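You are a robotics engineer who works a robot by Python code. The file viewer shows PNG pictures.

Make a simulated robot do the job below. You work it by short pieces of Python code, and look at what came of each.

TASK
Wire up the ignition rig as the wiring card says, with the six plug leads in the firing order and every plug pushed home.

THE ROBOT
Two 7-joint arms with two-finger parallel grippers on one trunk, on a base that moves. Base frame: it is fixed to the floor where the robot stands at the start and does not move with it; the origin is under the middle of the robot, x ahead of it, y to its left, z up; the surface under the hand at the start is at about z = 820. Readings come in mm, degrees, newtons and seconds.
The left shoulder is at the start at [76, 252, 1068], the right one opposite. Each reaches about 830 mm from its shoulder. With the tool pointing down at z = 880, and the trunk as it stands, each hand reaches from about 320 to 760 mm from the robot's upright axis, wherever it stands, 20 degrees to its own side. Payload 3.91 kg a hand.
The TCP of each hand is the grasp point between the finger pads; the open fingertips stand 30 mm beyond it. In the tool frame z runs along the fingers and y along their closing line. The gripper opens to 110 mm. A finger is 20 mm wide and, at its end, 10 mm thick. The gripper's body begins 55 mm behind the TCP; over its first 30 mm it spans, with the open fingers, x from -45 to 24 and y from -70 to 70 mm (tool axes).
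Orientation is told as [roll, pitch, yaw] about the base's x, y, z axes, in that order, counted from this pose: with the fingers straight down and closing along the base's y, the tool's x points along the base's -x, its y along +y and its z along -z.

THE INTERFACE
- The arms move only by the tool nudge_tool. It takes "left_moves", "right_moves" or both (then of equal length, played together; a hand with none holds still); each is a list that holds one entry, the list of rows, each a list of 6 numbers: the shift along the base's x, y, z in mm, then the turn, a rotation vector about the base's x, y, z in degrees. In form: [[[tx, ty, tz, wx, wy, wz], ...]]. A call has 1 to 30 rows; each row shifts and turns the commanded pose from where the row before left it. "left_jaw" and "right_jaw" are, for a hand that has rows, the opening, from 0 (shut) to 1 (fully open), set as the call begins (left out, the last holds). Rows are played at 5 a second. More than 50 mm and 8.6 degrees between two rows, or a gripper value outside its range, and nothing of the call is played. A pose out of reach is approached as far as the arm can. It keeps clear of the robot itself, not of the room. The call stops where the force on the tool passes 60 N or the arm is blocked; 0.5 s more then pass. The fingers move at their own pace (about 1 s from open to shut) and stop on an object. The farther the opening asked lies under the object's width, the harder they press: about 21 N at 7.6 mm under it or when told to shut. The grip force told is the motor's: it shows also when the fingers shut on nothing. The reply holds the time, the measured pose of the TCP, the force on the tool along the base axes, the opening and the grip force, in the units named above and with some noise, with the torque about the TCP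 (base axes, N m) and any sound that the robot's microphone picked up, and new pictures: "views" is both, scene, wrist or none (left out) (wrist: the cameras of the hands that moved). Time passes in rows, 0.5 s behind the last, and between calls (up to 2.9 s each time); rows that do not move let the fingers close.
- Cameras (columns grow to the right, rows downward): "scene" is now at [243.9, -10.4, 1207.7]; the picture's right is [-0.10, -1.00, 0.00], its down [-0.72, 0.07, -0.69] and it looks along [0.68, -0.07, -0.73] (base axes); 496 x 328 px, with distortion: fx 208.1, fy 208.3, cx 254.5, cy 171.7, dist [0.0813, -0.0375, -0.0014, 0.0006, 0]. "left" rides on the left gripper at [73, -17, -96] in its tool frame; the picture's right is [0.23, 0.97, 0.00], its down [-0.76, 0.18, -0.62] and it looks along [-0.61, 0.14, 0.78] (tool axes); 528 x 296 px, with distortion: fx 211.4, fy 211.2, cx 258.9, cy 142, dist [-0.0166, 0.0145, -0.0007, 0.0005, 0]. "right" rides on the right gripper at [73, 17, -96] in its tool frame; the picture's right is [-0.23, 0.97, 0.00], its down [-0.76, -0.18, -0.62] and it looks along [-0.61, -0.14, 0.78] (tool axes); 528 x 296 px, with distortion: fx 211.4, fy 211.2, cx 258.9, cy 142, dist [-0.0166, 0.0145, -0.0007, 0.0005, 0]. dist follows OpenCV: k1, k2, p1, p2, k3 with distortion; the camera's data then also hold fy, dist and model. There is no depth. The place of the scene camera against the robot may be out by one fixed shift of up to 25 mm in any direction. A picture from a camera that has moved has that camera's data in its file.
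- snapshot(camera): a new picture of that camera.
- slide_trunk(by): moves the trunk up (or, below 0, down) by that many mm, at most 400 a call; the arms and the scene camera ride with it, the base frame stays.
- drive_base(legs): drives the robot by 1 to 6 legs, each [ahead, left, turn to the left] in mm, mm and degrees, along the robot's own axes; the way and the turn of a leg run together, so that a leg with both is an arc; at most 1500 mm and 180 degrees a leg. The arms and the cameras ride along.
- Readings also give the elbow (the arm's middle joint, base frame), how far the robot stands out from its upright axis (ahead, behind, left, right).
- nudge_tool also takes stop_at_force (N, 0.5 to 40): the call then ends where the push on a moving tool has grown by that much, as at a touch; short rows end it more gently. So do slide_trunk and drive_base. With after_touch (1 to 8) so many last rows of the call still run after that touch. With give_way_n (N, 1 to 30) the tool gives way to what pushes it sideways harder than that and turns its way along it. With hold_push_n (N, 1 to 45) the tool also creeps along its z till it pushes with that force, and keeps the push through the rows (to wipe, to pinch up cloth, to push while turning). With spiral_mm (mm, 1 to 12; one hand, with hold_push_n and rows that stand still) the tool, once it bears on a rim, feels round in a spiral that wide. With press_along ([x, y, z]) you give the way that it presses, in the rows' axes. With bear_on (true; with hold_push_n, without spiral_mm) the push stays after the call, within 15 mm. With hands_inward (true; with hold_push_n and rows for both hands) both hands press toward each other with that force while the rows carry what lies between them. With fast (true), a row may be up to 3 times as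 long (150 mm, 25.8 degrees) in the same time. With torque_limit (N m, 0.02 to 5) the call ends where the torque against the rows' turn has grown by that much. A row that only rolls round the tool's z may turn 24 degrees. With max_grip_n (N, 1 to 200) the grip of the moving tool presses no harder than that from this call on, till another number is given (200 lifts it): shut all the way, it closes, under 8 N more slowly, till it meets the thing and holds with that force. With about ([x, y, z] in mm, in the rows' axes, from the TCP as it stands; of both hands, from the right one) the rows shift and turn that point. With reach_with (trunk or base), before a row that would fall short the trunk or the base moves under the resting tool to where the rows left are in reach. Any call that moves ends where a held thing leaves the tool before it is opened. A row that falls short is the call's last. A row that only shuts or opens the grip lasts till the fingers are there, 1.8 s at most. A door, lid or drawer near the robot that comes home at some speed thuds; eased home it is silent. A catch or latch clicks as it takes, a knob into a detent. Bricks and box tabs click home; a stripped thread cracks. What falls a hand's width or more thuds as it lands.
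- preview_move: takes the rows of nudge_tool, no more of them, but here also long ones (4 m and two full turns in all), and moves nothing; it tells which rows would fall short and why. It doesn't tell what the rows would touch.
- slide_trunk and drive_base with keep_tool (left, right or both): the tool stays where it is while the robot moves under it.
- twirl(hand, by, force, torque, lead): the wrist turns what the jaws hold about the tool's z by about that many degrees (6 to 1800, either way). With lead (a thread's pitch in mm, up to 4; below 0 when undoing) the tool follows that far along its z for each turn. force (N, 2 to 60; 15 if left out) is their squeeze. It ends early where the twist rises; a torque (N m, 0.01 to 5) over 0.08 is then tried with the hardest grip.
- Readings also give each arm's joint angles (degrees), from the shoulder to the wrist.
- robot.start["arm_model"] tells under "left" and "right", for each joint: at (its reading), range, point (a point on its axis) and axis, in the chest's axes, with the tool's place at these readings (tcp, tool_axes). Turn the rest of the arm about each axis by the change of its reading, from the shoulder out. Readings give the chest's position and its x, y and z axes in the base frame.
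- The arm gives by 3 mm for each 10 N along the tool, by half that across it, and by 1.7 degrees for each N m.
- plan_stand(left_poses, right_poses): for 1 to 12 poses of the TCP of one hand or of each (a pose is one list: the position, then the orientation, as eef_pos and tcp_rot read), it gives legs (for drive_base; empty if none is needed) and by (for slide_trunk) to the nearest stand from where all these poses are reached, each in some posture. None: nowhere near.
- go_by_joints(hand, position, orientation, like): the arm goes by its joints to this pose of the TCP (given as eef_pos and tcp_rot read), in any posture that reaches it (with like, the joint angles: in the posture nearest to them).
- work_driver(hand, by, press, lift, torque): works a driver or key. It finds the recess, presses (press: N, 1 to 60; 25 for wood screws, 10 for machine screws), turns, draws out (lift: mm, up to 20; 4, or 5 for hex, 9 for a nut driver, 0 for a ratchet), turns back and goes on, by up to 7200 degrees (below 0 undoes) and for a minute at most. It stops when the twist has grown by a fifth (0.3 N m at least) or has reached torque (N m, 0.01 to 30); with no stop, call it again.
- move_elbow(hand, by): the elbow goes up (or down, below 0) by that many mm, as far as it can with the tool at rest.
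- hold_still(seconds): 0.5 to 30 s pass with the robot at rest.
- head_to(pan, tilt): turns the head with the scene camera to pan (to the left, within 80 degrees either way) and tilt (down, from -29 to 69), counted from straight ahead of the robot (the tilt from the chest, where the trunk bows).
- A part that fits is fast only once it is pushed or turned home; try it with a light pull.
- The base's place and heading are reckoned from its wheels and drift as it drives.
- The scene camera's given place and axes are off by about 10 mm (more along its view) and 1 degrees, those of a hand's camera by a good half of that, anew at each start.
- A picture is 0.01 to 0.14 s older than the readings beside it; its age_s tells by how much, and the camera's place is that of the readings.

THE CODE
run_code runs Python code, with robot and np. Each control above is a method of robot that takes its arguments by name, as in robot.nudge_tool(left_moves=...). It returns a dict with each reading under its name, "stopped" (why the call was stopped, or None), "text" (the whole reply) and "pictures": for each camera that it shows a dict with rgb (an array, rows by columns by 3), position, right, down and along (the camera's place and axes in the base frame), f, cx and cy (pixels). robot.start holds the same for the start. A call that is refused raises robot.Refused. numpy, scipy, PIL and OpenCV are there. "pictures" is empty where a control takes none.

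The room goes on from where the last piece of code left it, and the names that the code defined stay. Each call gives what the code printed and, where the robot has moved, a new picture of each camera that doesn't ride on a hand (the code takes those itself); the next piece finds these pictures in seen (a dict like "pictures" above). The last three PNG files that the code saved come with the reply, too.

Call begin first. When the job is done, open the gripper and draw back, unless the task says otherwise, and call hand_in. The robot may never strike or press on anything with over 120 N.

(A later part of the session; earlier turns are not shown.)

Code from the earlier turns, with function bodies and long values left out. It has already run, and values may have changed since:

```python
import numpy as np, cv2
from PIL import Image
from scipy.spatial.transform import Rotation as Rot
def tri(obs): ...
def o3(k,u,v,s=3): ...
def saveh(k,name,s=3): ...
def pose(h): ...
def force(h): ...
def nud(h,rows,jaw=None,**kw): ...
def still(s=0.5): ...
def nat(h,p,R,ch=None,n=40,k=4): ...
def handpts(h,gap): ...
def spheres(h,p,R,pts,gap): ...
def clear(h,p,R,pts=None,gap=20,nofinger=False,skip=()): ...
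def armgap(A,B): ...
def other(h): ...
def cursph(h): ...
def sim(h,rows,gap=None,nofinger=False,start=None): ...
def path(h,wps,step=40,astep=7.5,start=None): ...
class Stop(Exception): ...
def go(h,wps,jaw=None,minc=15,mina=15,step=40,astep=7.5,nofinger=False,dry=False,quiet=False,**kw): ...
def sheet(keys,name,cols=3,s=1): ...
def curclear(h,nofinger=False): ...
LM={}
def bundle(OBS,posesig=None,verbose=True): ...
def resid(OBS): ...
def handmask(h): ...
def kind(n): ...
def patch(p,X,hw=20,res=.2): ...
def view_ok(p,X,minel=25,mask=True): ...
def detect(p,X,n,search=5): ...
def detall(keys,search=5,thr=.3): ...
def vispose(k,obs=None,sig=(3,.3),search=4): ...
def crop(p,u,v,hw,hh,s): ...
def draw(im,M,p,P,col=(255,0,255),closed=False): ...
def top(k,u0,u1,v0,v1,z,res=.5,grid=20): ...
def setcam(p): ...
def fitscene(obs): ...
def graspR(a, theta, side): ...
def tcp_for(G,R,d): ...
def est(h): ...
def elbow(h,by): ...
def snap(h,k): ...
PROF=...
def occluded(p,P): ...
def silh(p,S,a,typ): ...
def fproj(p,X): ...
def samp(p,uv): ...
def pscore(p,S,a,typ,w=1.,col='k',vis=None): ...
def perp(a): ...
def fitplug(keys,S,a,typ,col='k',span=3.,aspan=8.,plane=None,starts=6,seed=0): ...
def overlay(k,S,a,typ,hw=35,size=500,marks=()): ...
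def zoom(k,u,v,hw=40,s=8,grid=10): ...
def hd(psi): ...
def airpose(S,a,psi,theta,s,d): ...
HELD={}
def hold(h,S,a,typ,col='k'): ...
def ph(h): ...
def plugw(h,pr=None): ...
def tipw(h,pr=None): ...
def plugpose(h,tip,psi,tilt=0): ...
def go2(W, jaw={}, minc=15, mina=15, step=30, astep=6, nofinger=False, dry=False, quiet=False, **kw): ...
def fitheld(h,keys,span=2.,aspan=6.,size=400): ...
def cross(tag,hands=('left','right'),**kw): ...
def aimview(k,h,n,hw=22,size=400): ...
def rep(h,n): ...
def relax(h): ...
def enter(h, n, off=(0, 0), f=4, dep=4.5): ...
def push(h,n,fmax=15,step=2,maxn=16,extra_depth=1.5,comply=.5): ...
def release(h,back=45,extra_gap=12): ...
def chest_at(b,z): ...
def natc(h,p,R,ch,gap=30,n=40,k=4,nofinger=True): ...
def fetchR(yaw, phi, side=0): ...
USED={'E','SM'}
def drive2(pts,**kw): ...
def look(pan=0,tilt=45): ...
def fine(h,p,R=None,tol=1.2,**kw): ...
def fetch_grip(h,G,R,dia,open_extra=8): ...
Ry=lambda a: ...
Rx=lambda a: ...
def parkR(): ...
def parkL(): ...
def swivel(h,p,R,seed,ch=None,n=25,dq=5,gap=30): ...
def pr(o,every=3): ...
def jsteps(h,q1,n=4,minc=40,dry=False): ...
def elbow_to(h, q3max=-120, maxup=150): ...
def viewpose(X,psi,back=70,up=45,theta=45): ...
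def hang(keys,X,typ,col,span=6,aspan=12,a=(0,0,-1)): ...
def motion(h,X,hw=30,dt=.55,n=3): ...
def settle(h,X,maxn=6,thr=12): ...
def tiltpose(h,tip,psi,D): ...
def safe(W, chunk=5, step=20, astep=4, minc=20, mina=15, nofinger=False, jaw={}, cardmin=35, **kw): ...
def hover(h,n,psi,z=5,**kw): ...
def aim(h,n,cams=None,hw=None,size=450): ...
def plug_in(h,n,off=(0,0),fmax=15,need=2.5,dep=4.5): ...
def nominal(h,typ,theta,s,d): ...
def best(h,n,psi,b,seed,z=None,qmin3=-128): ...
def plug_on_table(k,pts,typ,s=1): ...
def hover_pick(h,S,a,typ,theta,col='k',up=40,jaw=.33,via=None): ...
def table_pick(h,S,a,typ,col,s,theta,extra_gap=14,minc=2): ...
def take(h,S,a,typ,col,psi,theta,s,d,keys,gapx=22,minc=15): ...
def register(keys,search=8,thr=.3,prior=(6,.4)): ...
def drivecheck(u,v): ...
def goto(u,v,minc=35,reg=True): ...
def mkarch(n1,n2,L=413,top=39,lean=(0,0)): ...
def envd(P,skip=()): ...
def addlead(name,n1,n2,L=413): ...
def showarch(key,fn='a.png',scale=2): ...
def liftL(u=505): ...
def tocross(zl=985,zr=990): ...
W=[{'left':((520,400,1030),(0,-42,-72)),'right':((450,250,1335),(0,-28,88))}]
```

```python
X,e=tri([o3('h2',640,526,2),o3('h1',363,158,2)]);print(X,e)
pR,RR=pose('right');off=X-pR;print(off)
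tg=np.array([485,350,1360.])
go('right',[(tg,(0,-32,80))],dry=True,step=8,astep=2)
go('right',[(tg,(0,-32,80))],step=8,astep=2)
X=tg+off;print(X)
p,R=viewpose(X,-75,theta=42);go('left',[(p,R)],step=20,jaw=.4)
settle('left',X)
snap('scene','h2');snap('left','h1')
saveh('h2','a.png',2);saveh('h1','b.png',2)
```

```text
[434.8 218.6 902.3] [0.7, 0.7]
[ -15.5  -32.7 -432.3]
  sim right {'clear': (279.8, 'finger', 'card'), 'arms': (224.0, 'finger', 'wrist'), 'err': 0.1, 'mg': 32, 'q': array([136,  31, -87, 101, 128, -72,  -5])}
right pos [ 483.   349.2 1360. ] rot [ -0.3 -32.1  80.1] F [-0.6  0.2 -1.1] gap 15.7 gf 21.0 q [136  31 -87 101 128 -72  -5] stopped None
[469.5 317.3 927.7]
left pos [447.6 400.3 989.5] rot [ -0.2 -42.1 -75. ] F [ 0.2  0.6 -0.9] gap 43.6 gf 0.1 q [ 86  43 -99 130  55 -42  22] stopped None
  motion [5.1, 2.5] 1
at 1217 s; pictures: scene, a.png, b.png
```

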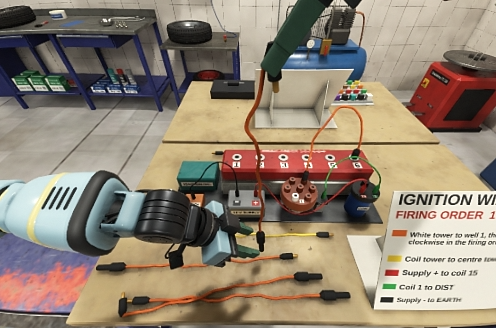

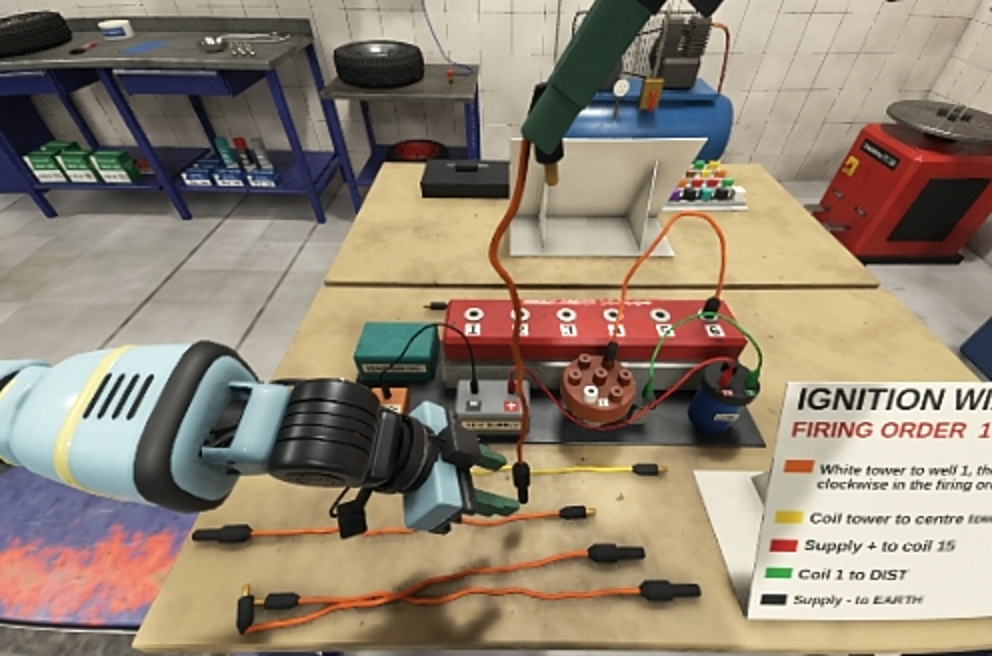

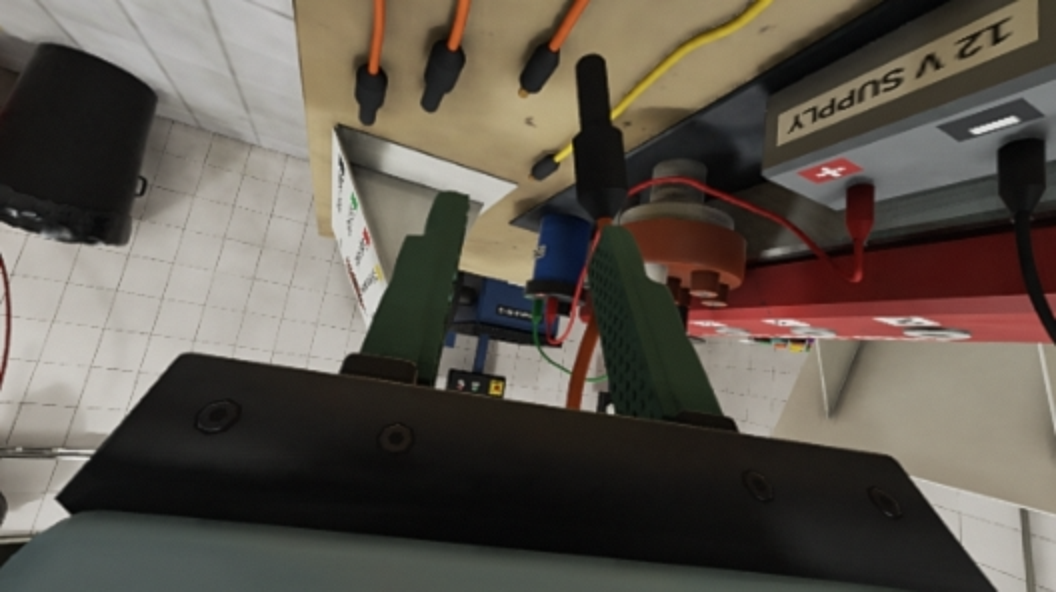

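```python
def hang2(tip,top_,typ,keys=('h2','h1'),span=3):
    # tip, top_: pixel pairs (scene, hand) at 2x of the plug's tip and of its cable end
    T,e1=tri([o3(k,*x,2) for k,x in zip(keys,tip)]);B,e2=tri([o3(k,*x,2) for k,x in zip(keys,top_)]);a=(T-B)/np.linalg.norm(T-B);f=PROF[typ]
    print('  ends',T,B,e1,e2,np.linalg.norm(T-B),np.round(a,2).tolist())
    M=(T+B)/2;S=M+a*((f['lc']+f['pin'])/2-f['pin'])
    return hang(['h1','h2'],S-a*f['lb']/2,typ,'k',span=span,a=a)
S,a=hang2([(523,499),(590,60)],[(520,465),(605,216)],'boot')
```

```text
ends [479.5 357.9 872.1] [492.  364.3 943.7] [0.8, 0.8] [1.2, 1.2] 72.95052824057966 [-0.17, -0.09, -0.98]
  plug S [486.1 360.5 908.2] a [-0.204, -0.073, -0.976]
at 1217 s; pictures: a.png
```

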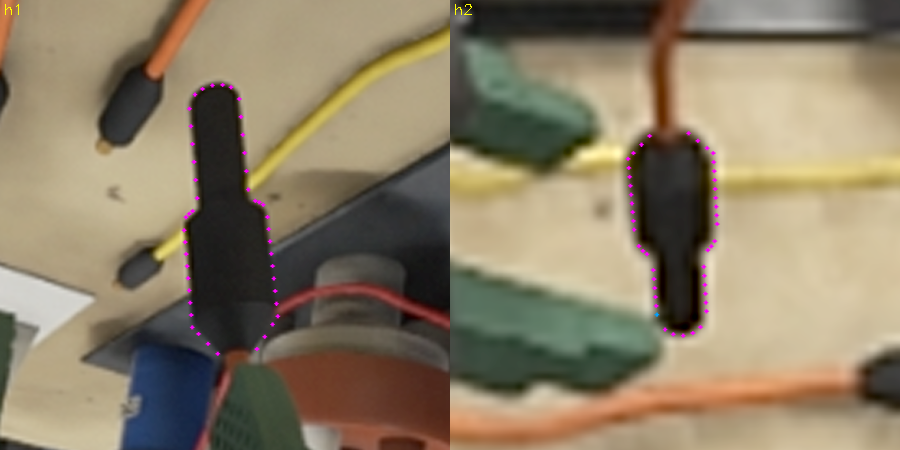

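```python
pL,RL=pose('left');go('left',[(pL+[0,25,-5],RL)],step=15,quiet=True)
take('left',S,a,'boot','k',-75,42,19,7,['h1','h2'],minc=20)
```

```text
plug S [486.2 360.5 908.3] a [-0.206, -0.065, -0.976]
left pos [489.4 377.6 942.6] rot [-16.8 -41.2 -63.6] F [-0.7 -0.2  0.7] gap 20.8 gf 20.8 q [  86   36 -104  112   81  -31    3] stopped None
  held left boot S [12.5  0.  36.4] theta 41.9
at 1222 s; pictures: scene, a.png, b.png
```

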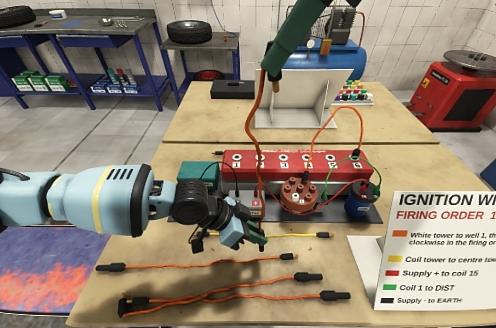

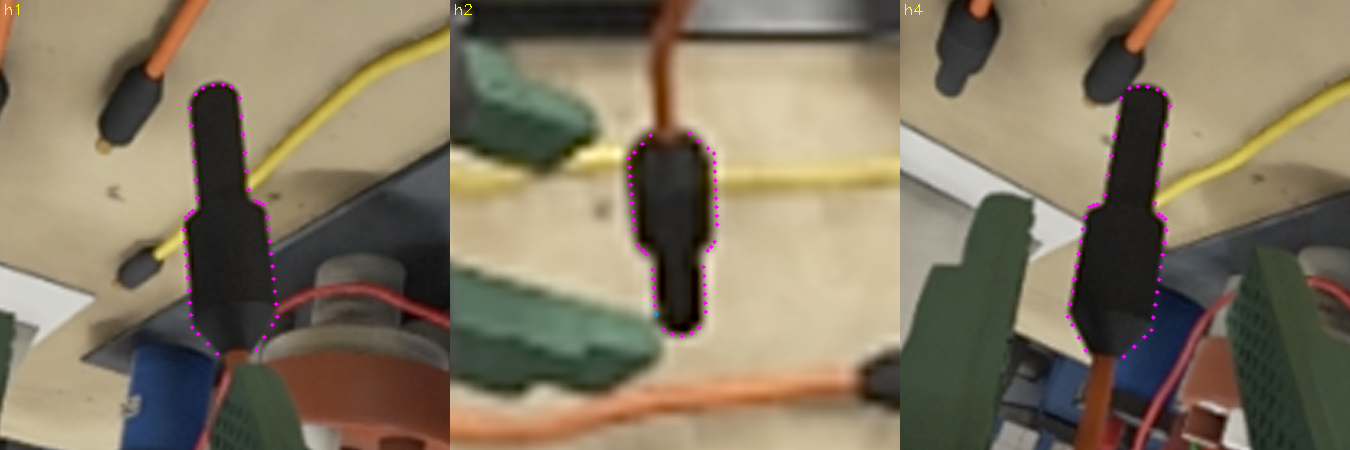

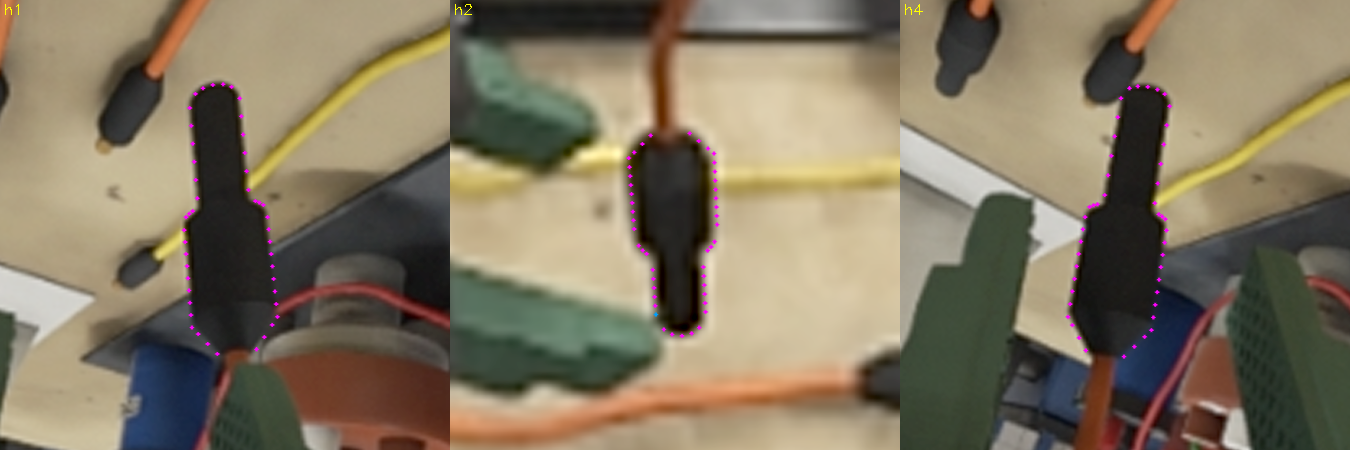

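```python
safe([{'left':plugpose('left',(510,440,930),-65),'right':((490,310,1270),(0,-36,72))},
      {'left':plugpose('left',(530,510,985),-55),'right':((505,300,1160),(0,-40,62))}],step=20,astep=4,chunk=8)
snap('scene','s');saveh('s','a.png',2)
safe([{'left':plugpose('left',(530,520,985),-50),'right':plugpose('right',(530,320,1010),52)}],step=20,astep=4,chunk=8)
snap('scene','s');saveh('s','b.png',2)
```

```text
left pos [ 521.8  522.9 1055.5] rot [  0.  -41.9 -55.4] F [ 0.6  0.5 -0.8] gap 20.7 gf 20.7 q [ 99  62 -99 130  69 -42  21] stopped None
      (123.9, 'body', 'blackarch')
right pos [ 506.1  298.7 1159.5] rot [  0.  -39.8  62.1] F [-0.2 -0.9 -0.3] gap 15.6 gf 21.3 q [ 124   46 -106  128   89  -43   23] stopped None
      (146.1, 'cam', 'card')
left pos [ 521.2  532.1 1054.8] rot [  0.1 -42.  -50.1] F [ 0.4  0.9 -0.7] gap 20.7 gf 20.3 q [ 98  64 -98 133  63 -45  29] stopped None
      (132.3, 'body', 'blackarch')
right pos [ 519.9  307.8 1062.7] rot [  0.  -44.   51.8] F [ 0.5 -0.8 -1.1] gap 15.6 gf 21.0 q [ 109   43 -110  130   52  -42   52] stopped None
      (106.5, 'body', 'card')
at 1227 s; pictures: scene, a.png, b.png
```

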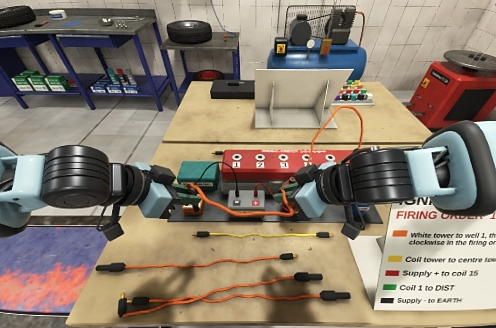

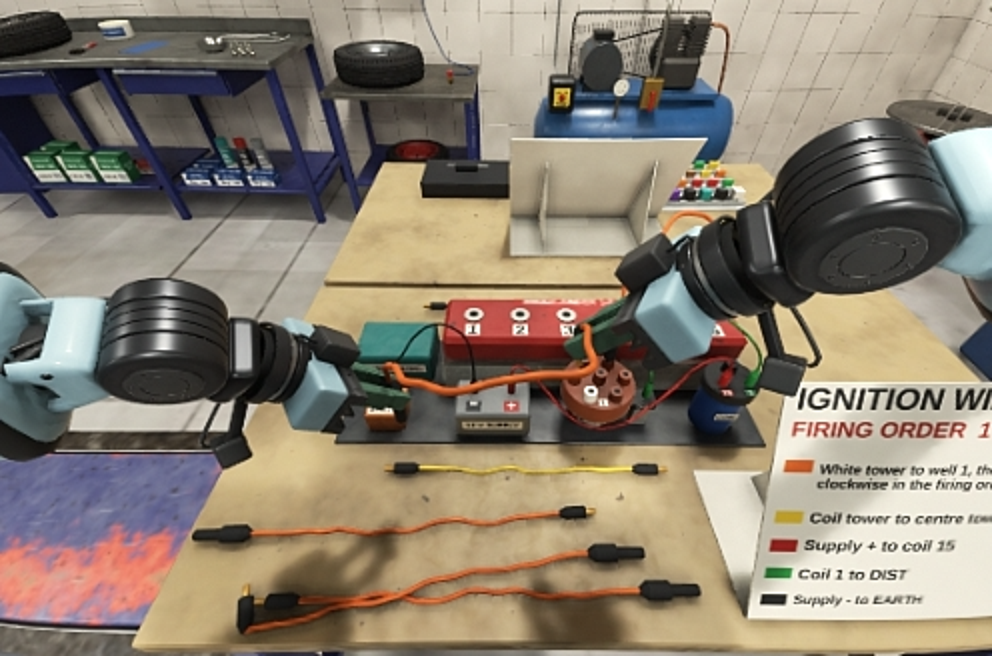

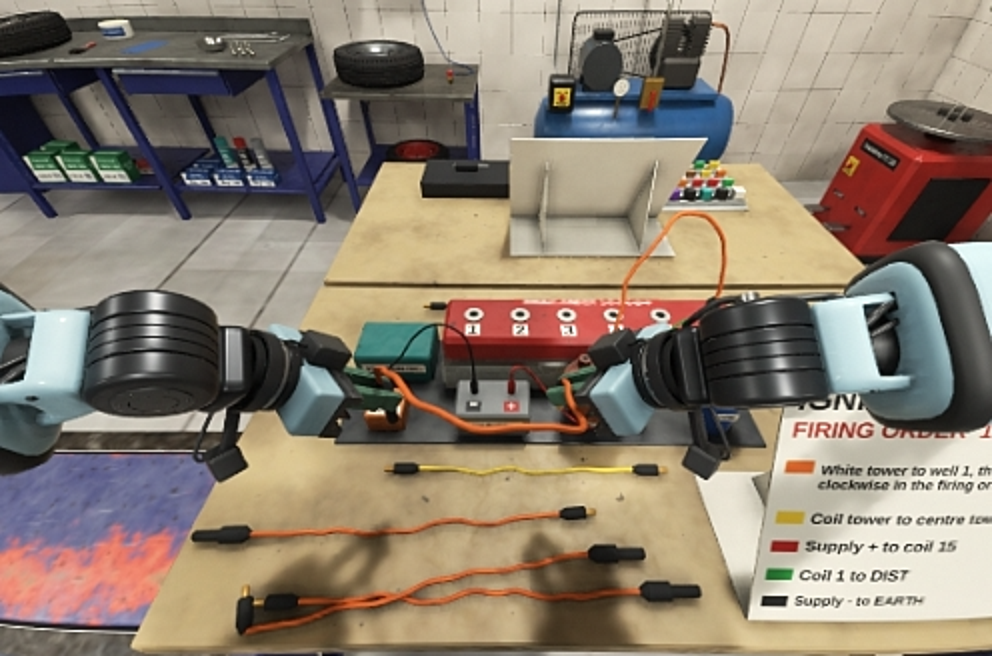

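```python
def leanpose(h,tip,psi,du=0,dv=0):
    # plug pose with its cable end leaning by du toward +u and dv toward +v (degrees)
    p,R=plugpose(h,tip,psi);D=Rot.from_rotvec([-dv,du,0],degrees=True).as_matrix();tip=np.array(tip,float)
    return tip+D@(p-tip),D@R
go2([{'left':leanpose('left',(540,610,1020),-60,10,-10),'right':leanpose('right',(540,250,1050),60,10,10)}],step=10,astep=3,stop_at_force=2.5)
snap('scene','s');saveh('s','a.png',2)
go2([{'left':leanpose('left',(540,540,1020),-55,15,0),'right':leanpose('right',(540,320,1045),55,15,0)}],step=10,astep=3)
snap('scene','s');saveh('s','b.png',2)
```

```text
left pos [ 544.2  609.8 1093.8] rot [ -4.2 -27.8 -57.5] F [-0.6  0.2 -0.8] gap 20.7 gf 21.3 q [107  66 -96 118 100 -62  -9] stopped None
right pos [ 540.9  243.7 1104.3] rot [  4.1 -29.1  57.3] F [-0.5  0.8  0. ] gap 15.7 gf 20.9 q [ 123   47 -114  118  100  -47    9] stopped None
left pos [ 550.2  554.4 1088.3] rot [-14.8 -32.5 -46. ] F [-0.7  0.4 -0.5] gap 20.7 gf 21.2 q [105  61 -97 117 102 -53   2] stopped None
right pos [ 543.7  305.9 1101.9] rot [ 14.6 -33.7  46. ] F [-0.5 -0.1  0.4] gap 15.6 gf 20.6 q [ 119   40 -112  116   99  -39   21] stopped None
at 1234 s; pictures: scene, a.png, b.png
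```

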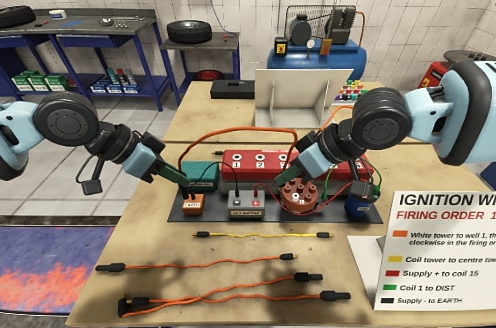

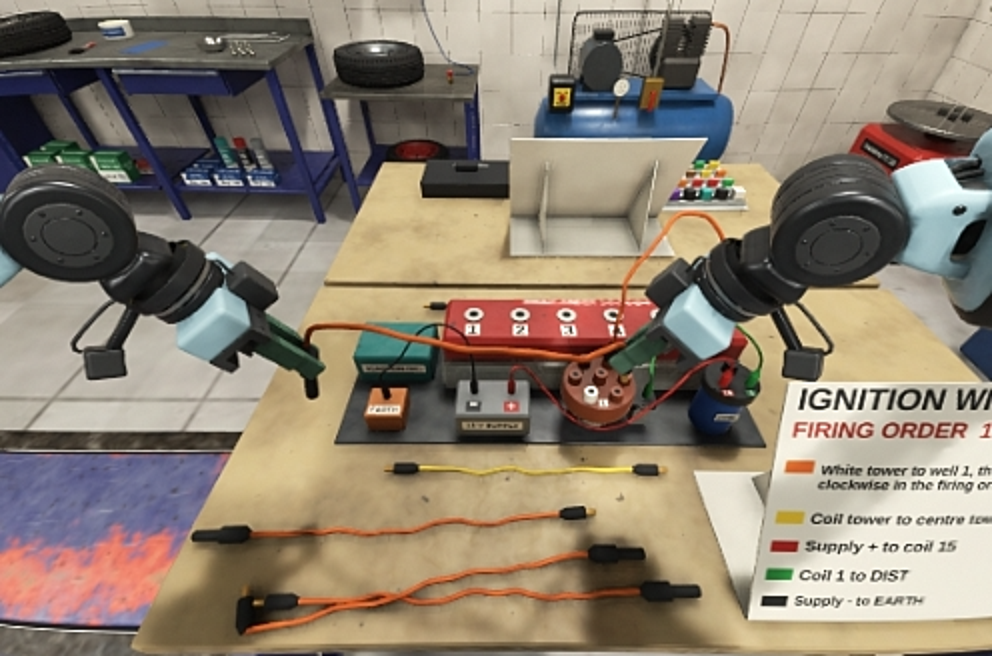

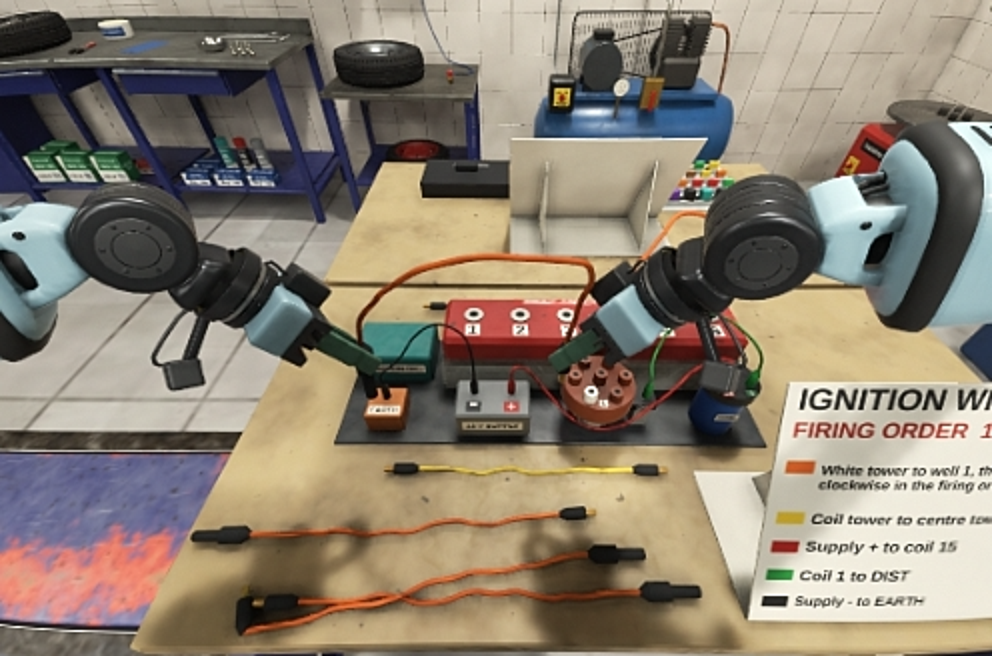

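```python
safe([{'left':leanpose('left',(535,520,1000),-45,6,0),'right':leanpose('right',(535,400,1015),42,6,0)}],step=12,astep=3,chunk=10)
cross('x0',span=3)
snap('scene','s');saveh('s','b.png',2)
```

```text
left pos [ 531.   528.3 1072.8] rot [ -5.4 -37.6 -41.8] F [-0.5  0.9 -0.4] gap 20.7 gf 20.4 q [ 104   60 -100  130   72  -48   33] stopped None
      (138.2, 'body', 'blackarch')
right pos [ 529.9  388.7 1066.9] rot [  5.5 -38.7  38.5] F [-0.7  0.4 -0.2] gap 15.6 gf 21.5 q [ 116   23 -113  120   56  -46   75] stopped None
      (150.9, 'fore', 'card')
  held left boot S [12.6  0.  35.1] theta 41.3
  held right tow S [13.7  0.  36.7] theta 43.4
at 1237 s; pictures: scene, a.png, b.png
```

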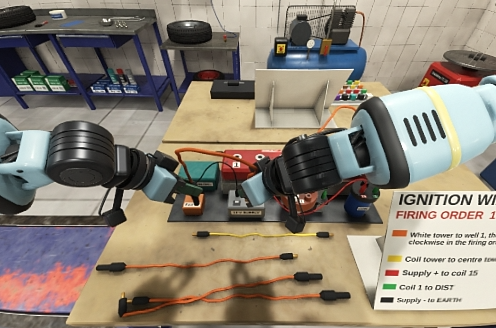

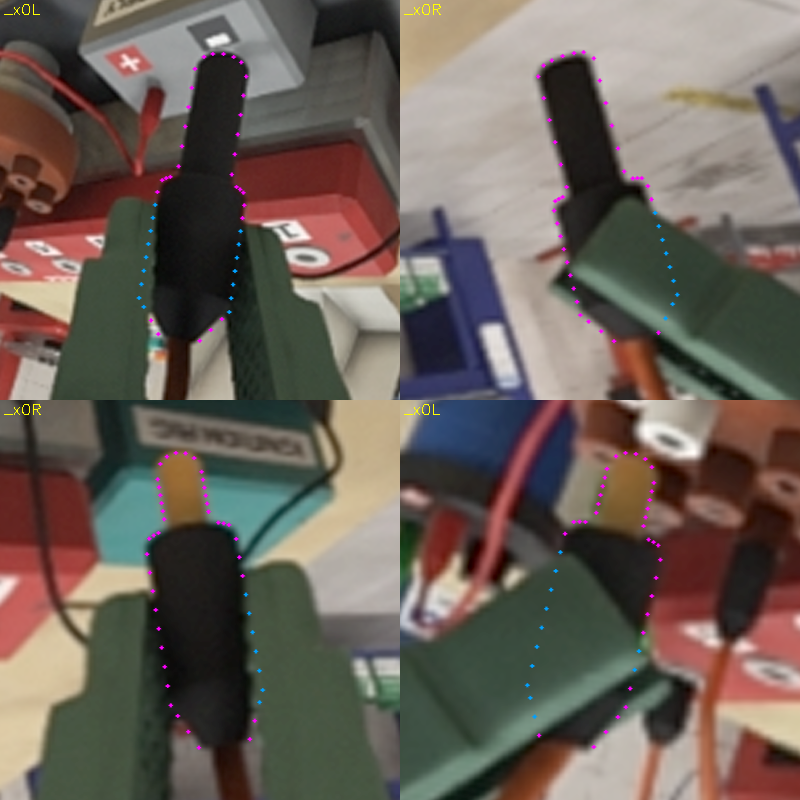

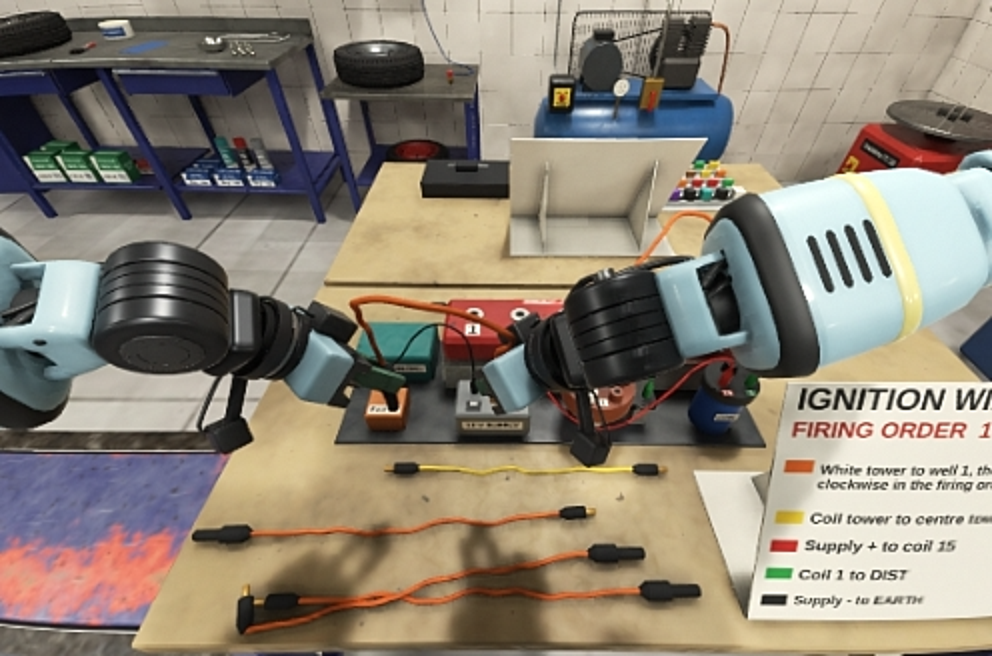

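```python
safe([{'left':plugpose('left',(580,500,1040),-60),'right':plugpose('right',(510,370,1040),25)}],step=15,astep=3,chunk=10)
goto(200,350)
saveh('s','c.png',2)
safe([{'left':plugpose('left',LM['W3']+[0,50,70],-78),'right':plugpose('right',LM['T3']+[-35,25,70],5)},
      {'left':plugpose('left',LM['W3']+[0,0,25],-80),'right':plugpose('right',LM['T3']+[0,0,30],-3)}],step=15,astep=3,chunk=8,minc=10,nofinger=True)
still();snap('scene','s');snap('left','aL');snap('right','aR');register(['aR','aL','s'],search=4)
saveh('s','a.png',2);saveh('aL','b.png',2)
```

```text
left pos [ 573.8  513.8 1109. ] rot [  0.3 -41.2 -60.1] F [ 0.4  0.  -0.4] gap 20.7 gf 20.9 q [107  56 -98 118  89 -45   4] stopped None
      (135.4, 'body', 'blackarch')
right pos [ 494.7  362.7 1091.4] rot [  0.1 -43.2  25. ] F [-1.  -0.2 -0.5] gap 15.6 gf 20.9 q [ 118   21 -110  132   47  -70   99] stopped None
      (180.6, 'fore', 'card')
  drive clear (74.8, 'finger', 'blackarch', 'left')
base [201.1 347.7  -0.8] None
register: too few 1
left pos [ 771.5  294.7 1041.7] rot [  0.5 -41.4 -80.8] F [ 0.2 -1.  -1.4] gap 20.7 gf 21.1 q [ 93  13 -90  66 108 -50 -36] stopped None
      (67.8, 'cam', 'blackarch')
right pos [ 662.2  260.1 1021.3] rot [ -0.6 -43.4  -2.6] F [ 0.8 -0.3  0.6] gap 15.7 gf 21.4 q [ 109   24 -116  119   42  -78  111] stopped None
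      (40.1, 'body', 'greenarch')
register [-0.08, 0.69, -1.22] n {'aR': 5, 'aL': 4, 's': 2} pic corr [[0.1, -0.3, -0.2], [-0.1, 0.3, 0.4], [0.1, 0.2, 0.2]] base [200.3 349.4  -1. ]
at 1248 s; pictures: scene, c.png, a.png, b.png
```

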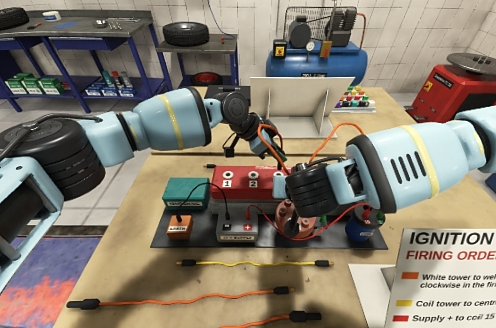

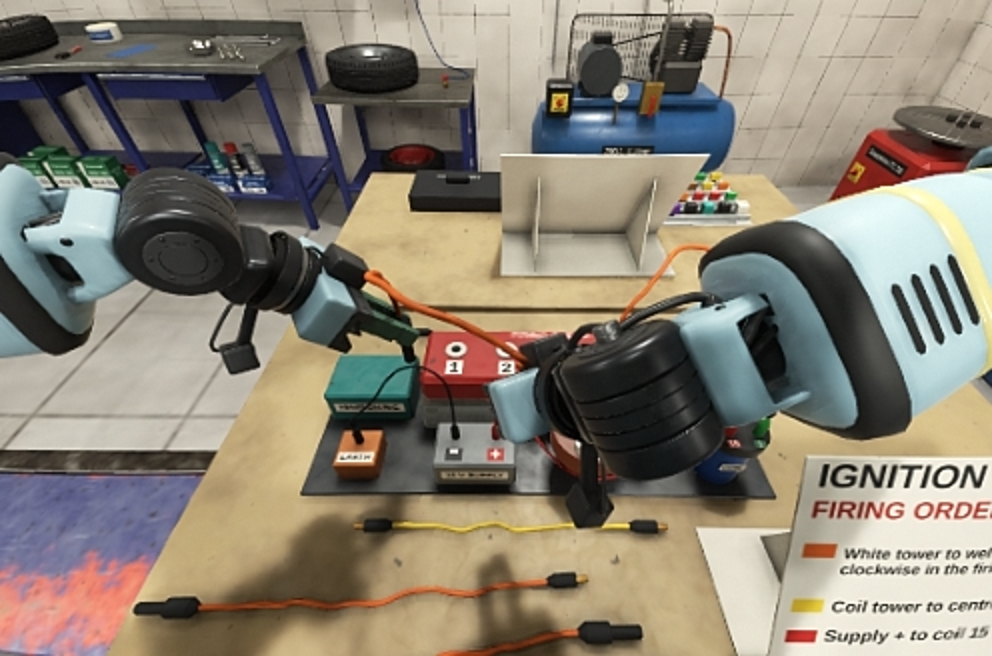

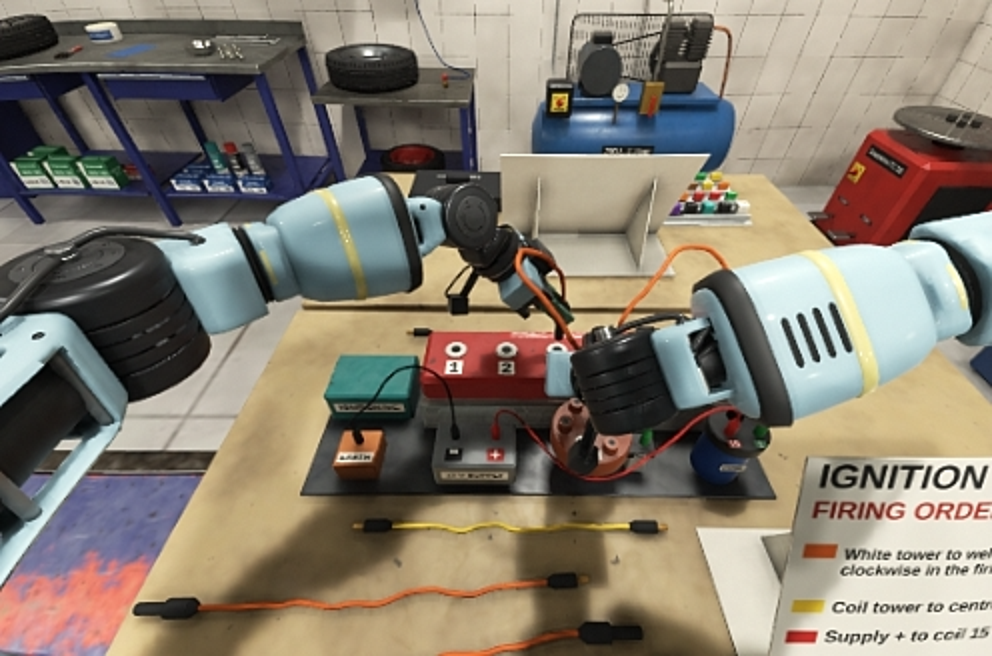

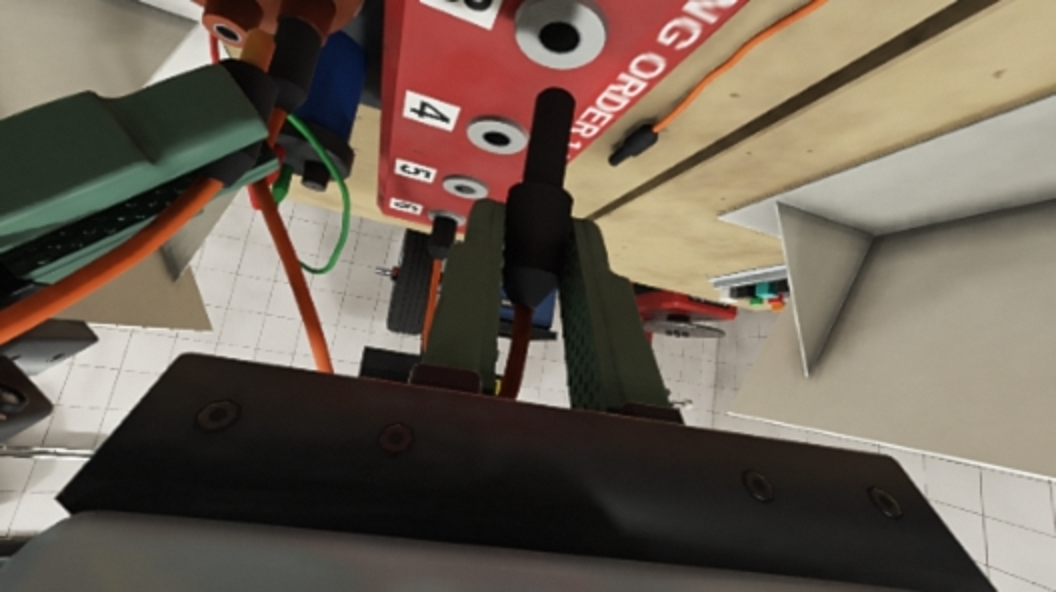

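```python
hover('left','W3',-80,minc=10);aim('left','W3');Image.open('a.png').save('b.png')
hover('right','T3',-3,minc=10);aim('right','T3')
```

```text
left pos [ 769.2  292.3 1023.1] rot [ -0.4 -41.2 -79.9] F [0.1 0.7 0.7] gap 20.7 gf 21.0 q [ 92  13 -90  66 107 -49 -36] stopped None
      (54.3, 'cam', 'blackarch')
   own pic: tip- W3 [1.7 0.2 4.6] F [ 0.5  0.1 -0.5]
right pos [660.6 258.8 997.4] rot [  0.1 -43.4  -3.1] F [-0.3 -0.5  0.2] gap 15.7 gf 21.5 q [ 107   23 -118  118   38  -77  114] stopped None
      (32.0, 'body', 'greenarch')
   own pic: tip- T3 [-0.1 -0.2  5.4] F [-0.1 -0.1 -1.1]
at 1252 s; pictures: scene, b.png, a.png
```

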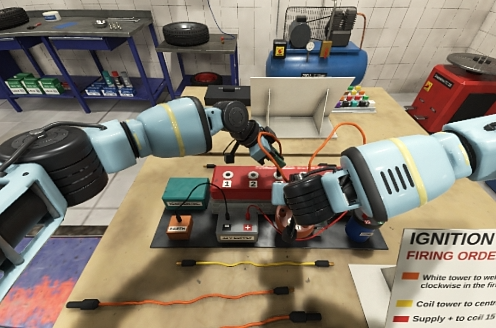

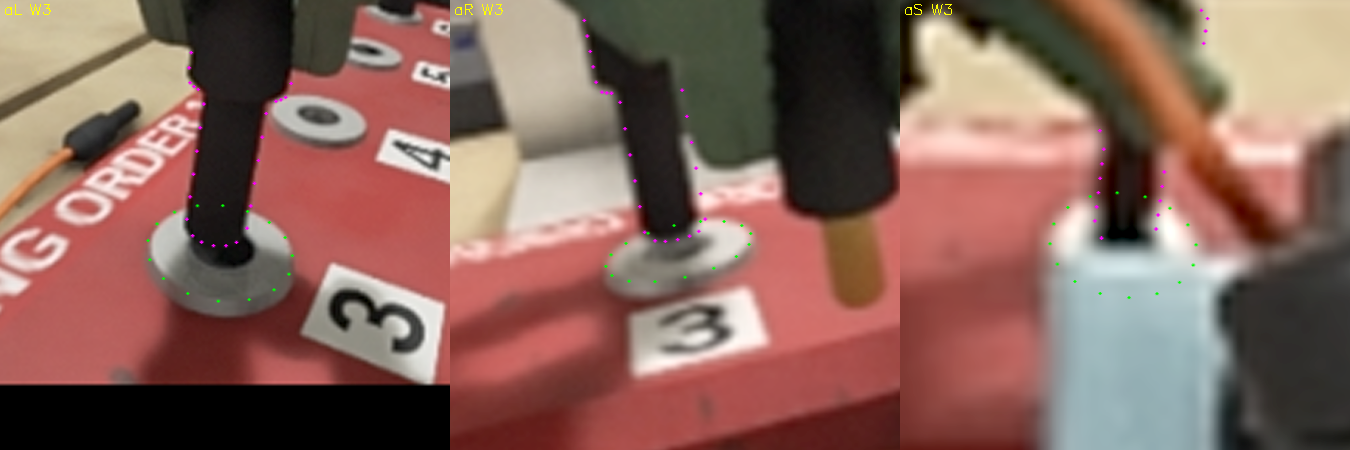

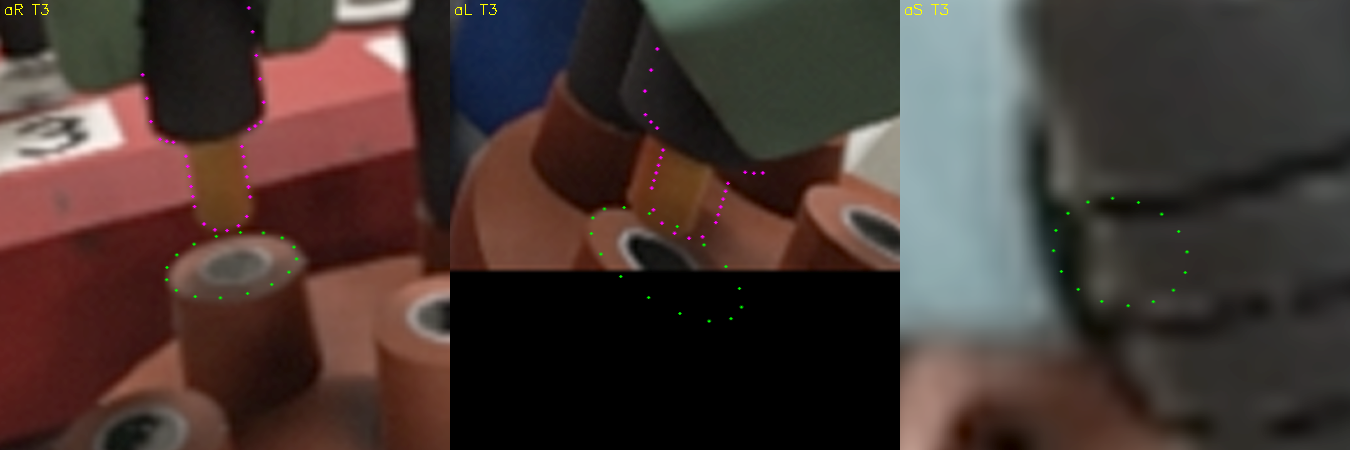

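```python
HELD['right']['S']=np.array([13.0,0,38.0])
def seat(h,n,off=(0,0),fmax=17.5):
    typ=HELD[h]['typ'];pin=PROF[typ]['pin']
    d=enter(h,n,off,dep=6 if typ=='boot' else 4.5)
    for i in range(6):
        if d[2]<-3.5:break
        nud(h,[[0,0,-1,0,0,0]]+[[0]*6]*3);d=rep(h,n)
        if force(h)[2]>7.5:break
    if d[2]>-2.8:print('NOT ENTERED');return False
    snapd=False;hi=0
    for i in range(30):
        F=force(h);lat=np.clip(F[:2]*.075,-.5,.5)*(np.abs(F[:2])>1.5);stp=3 if (F[2]<5 and d[2]>-pin+7) else 2
        r=nud(h,[[lat[0],lat[1],-stp/2,0,0,0],[0,0,-stp/2,0,0,0]]+[[0]*6]*3);snapd|='snap' in r['text'] or 'click' in r['text']
        d=rep(h,n);F=force(h)
        if (snapd and F[2]>fmax-1.5) or F[2]>fmax+3 or d[2]<-pin-4 or np.linalg.norm(F[:2])>10:break
    print('snap',snapd,curclear(h,1));return snapd
ok=seat('left','W3');aim('left','W3',cams=('left','right'))
if ok:relax('left');USED.add('W3')
```

```text
tip- W3 [-0.5 -0.4  2.6] F [ 0.1 -0.1  0.3] gap 20.7
   tip- W3 [-1.2 -0.3 -5.9] F [-1.5 -0.2 -0.2] gap 20.7
   tip- W3 [ -1.8  -0.8 -10.4] F [-2.3 -0.5  0.7] gap 20.7
   tip- W3 [ -0.6  -0.4 -11.8] F [-2.   0.1  1.4] gap 20.7
   tip- W3 [ -0.9  -0.5 -13. ] F [-3.7  0.2  4.6] gap 20.7
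   tip- W3 [ -0.7  -0.6 -16.4] F [-0.8  0.1  4.9] gap 20.7
   tip- W3 [ -1.5  -1.2 -18.5] F [-1.6 -0.3  3.4] gap 20.7
   tip- W3 [ -1.7  -1.1 -19.6] F [-2.2  0.5  8.3] gap 20.7
   tip- W3 [ -1.3  -0.5 -19.7] F [-1.4  0.6 11.4] gap 20.7
   tip- W3 [ -1.2   0.  -21.4] F [-2.6  0.3 12.9] gap 20.7
   tip- W3 [ -1.3  -1.1 -21.9] F [-2.9  0.9 14.8] gap 20.7
   tip- W3 [ -0.7  -1.1 -25.4] F [-2.2  1.2 11.7] gap 20.7
   tip- W3 [ -1.9   0.  -27.4] F [-3.   0.8 12.8] gap 20.7
   tip- W3 [ -1.1  -0.8 -30.4] F [-0.7  2.  12.3] gap 20.7
   tip- W3 [ -1.5  -1.1 -30.9] F [ 0.8  0.6 11.7] gap 20.7
   >> heard: snap
   tip- W3 [ -0.8  -1.  -33.9] F [-1.   0.7 11.6] gap 20.7
   tip- W3 [  0.3  -0.5 -34.8] F [-0.6 -0.4 14.1] gap 20.7
   tip- W3 [  0.1  -0.7 -34.8] F [-1.6  1.  18.4] gap 20.7
snap True (37.8, 'cam', 'cover')
   own pic: tip- W3 [  0.7  -1.3 -35.1] F [-1.6  1.  18.4]
   relaxed F [ 2.2 -2.3  5.1]
at 1275 s; pictures: scene, a.png
```

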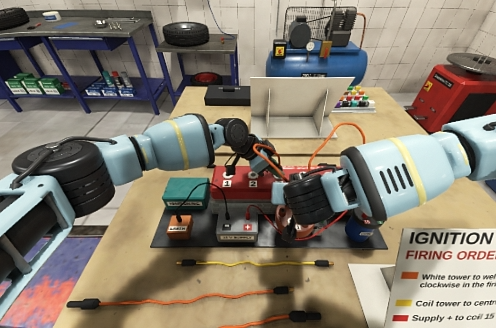

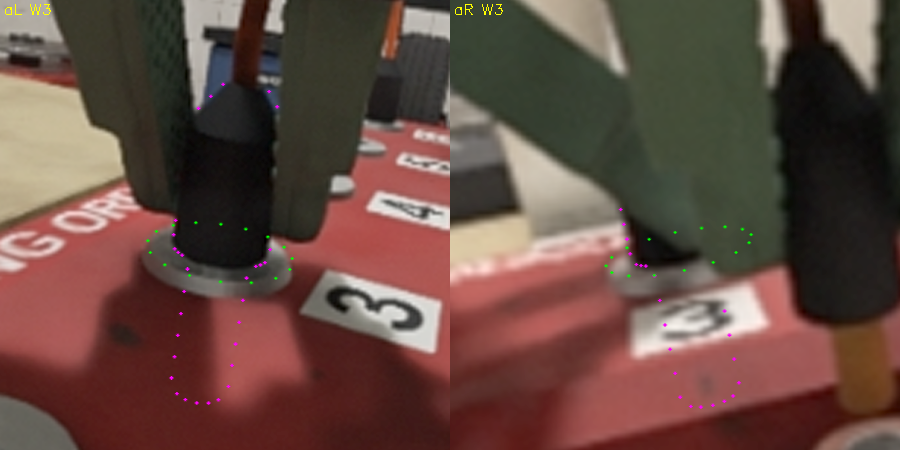

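```python
ok=seat('right','T3',(0,-.3));aim('right','T3',cams=('right',))
if ok:relax('right');USED.add('T3')
snap('scene','s');saveh('s','b.png',2)
```

```text
tip- T3 [-1.2  1.4  2.3] F [ 0.9 -0.8  0.6] gap 15.7
   tip- T3 [ 0.   1.  -4.3] F [2.8 0.  2.9] gap 15.7
   tip- T3 [ 0.3  0.3 -5.8] F [0.4 0.  5.8] gap 15.7
   tip- T3 [ 0.4  0.3 -8.8] F [-0.1 -0.8  3.8] gap 15.7
   tip- T3 [  0.2  -0.2 -10.4] F [0.4 0.2 7.1] gap 15.7
   tip- T3 [ -0.1  -0.4 -10.5] F [-1.3  0.2 10.6] gap 15.7
   tip- T3 [  0.3  -0.2 -11.8] F [-0.3 -1.9 13.6] gap 15.7
   tip- T3 [  1.   -0.3 -13.3] F [-0.9 -0.9 12.7] gap 15.7
   >> heard: snap
   tip- T3 [  0.6   0.7 -14.6] F [-0.4 -2.1 12.2] gap 15.7
   tip- T3 [  0.7   0.7 -15.5] F [-0.9 -2.6 18.4] gap 15.7
snap True (25.8, 'body', 'greenarch')
   own pic: tip- T3 [  0.5   0.9 -15.6] F [-0.9 -2.6 18.4]
   relaxed F [2.9 0.8 1.7]
at 1290 s; pictures: scene, a.png, b.png
```

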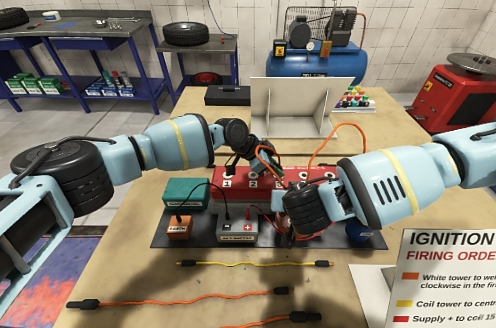

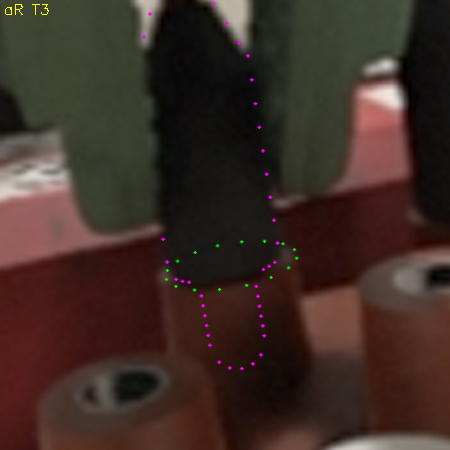

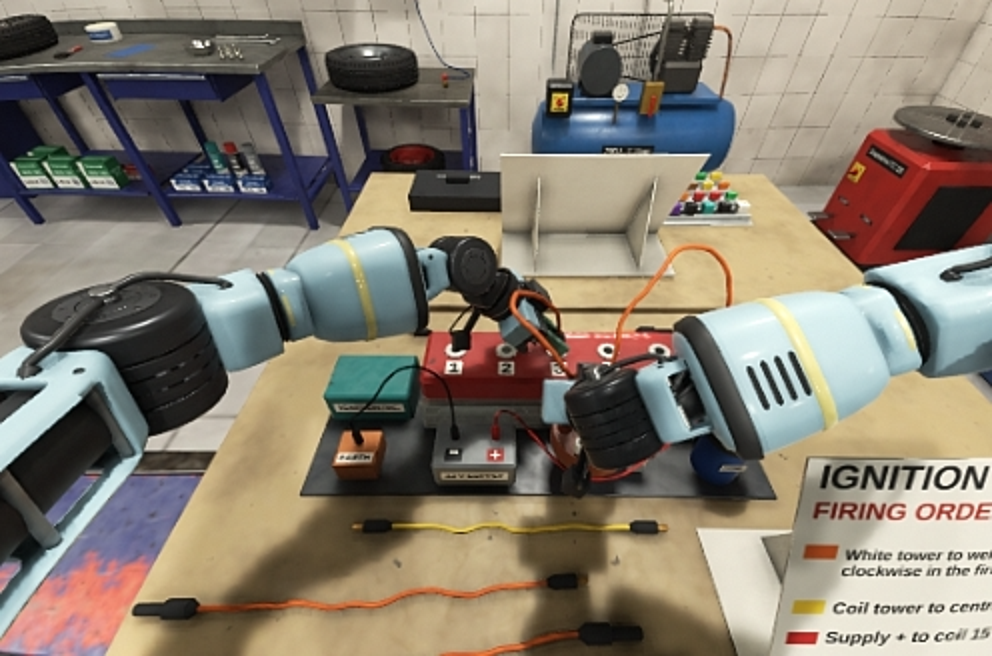

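```python
release('right',back=55,extra_gap=8)
pR,RR=pose('right');go('right',[(pR+[-30,-10,35],RR)],step=10,stop_at_force=4,minc=5)
snap('scene','s');saveh('s','b.png',2)
release('left',back=55,extra_gap=14)
pL,RL=pose('left');go('left',[(pL+[10,70,25],RL)],step=10,stop_at_force=4,minc=5)
still(1);snap('scene','s');saveh('s','a.png',2);snap('right','aR');saveh('aR','c.png',2)
```

```text
relaxed F [1.2 0.3 1.2]
right pos [ 622.4  261.  1015.6] rot [  0.3 -43.6  -3.6] F [-0.  -0.3 -0.6] gap 23.7 gf 0.0 q [ 108   23 -117  126   40  -83  117] stopped None
right pos [ 592.5  251.2 1050.2] rot [  0.3 -43.6  -3.6] F [0.5 0.7 0.6] gap 23.7 gf 0.0 q [ 112   25 -114  134   44  -87  119] stopped None
   relaxed F [ 2.6 -1.   2.4]
left pos [ 763.4  328.6 1022. ] rot [ -0.1 -41.4 -80. ] F [ 0.5 -0.1  0.4] gap 34.5 gf 0.1 q [ 92  20 -92  72 107 -48 -36] stopped None
left pos [ 772.6  399.4 1048. ] rot [ -0.1 -41.4 -80. ] F [ 0.8 -0.6 -0.1] gap 34.5 gf 0.0 q [ 93  28 -89  75 111 -53 -42] stopped None
at 1308 s; pictures: scene, b.png, a.png, c.png
```

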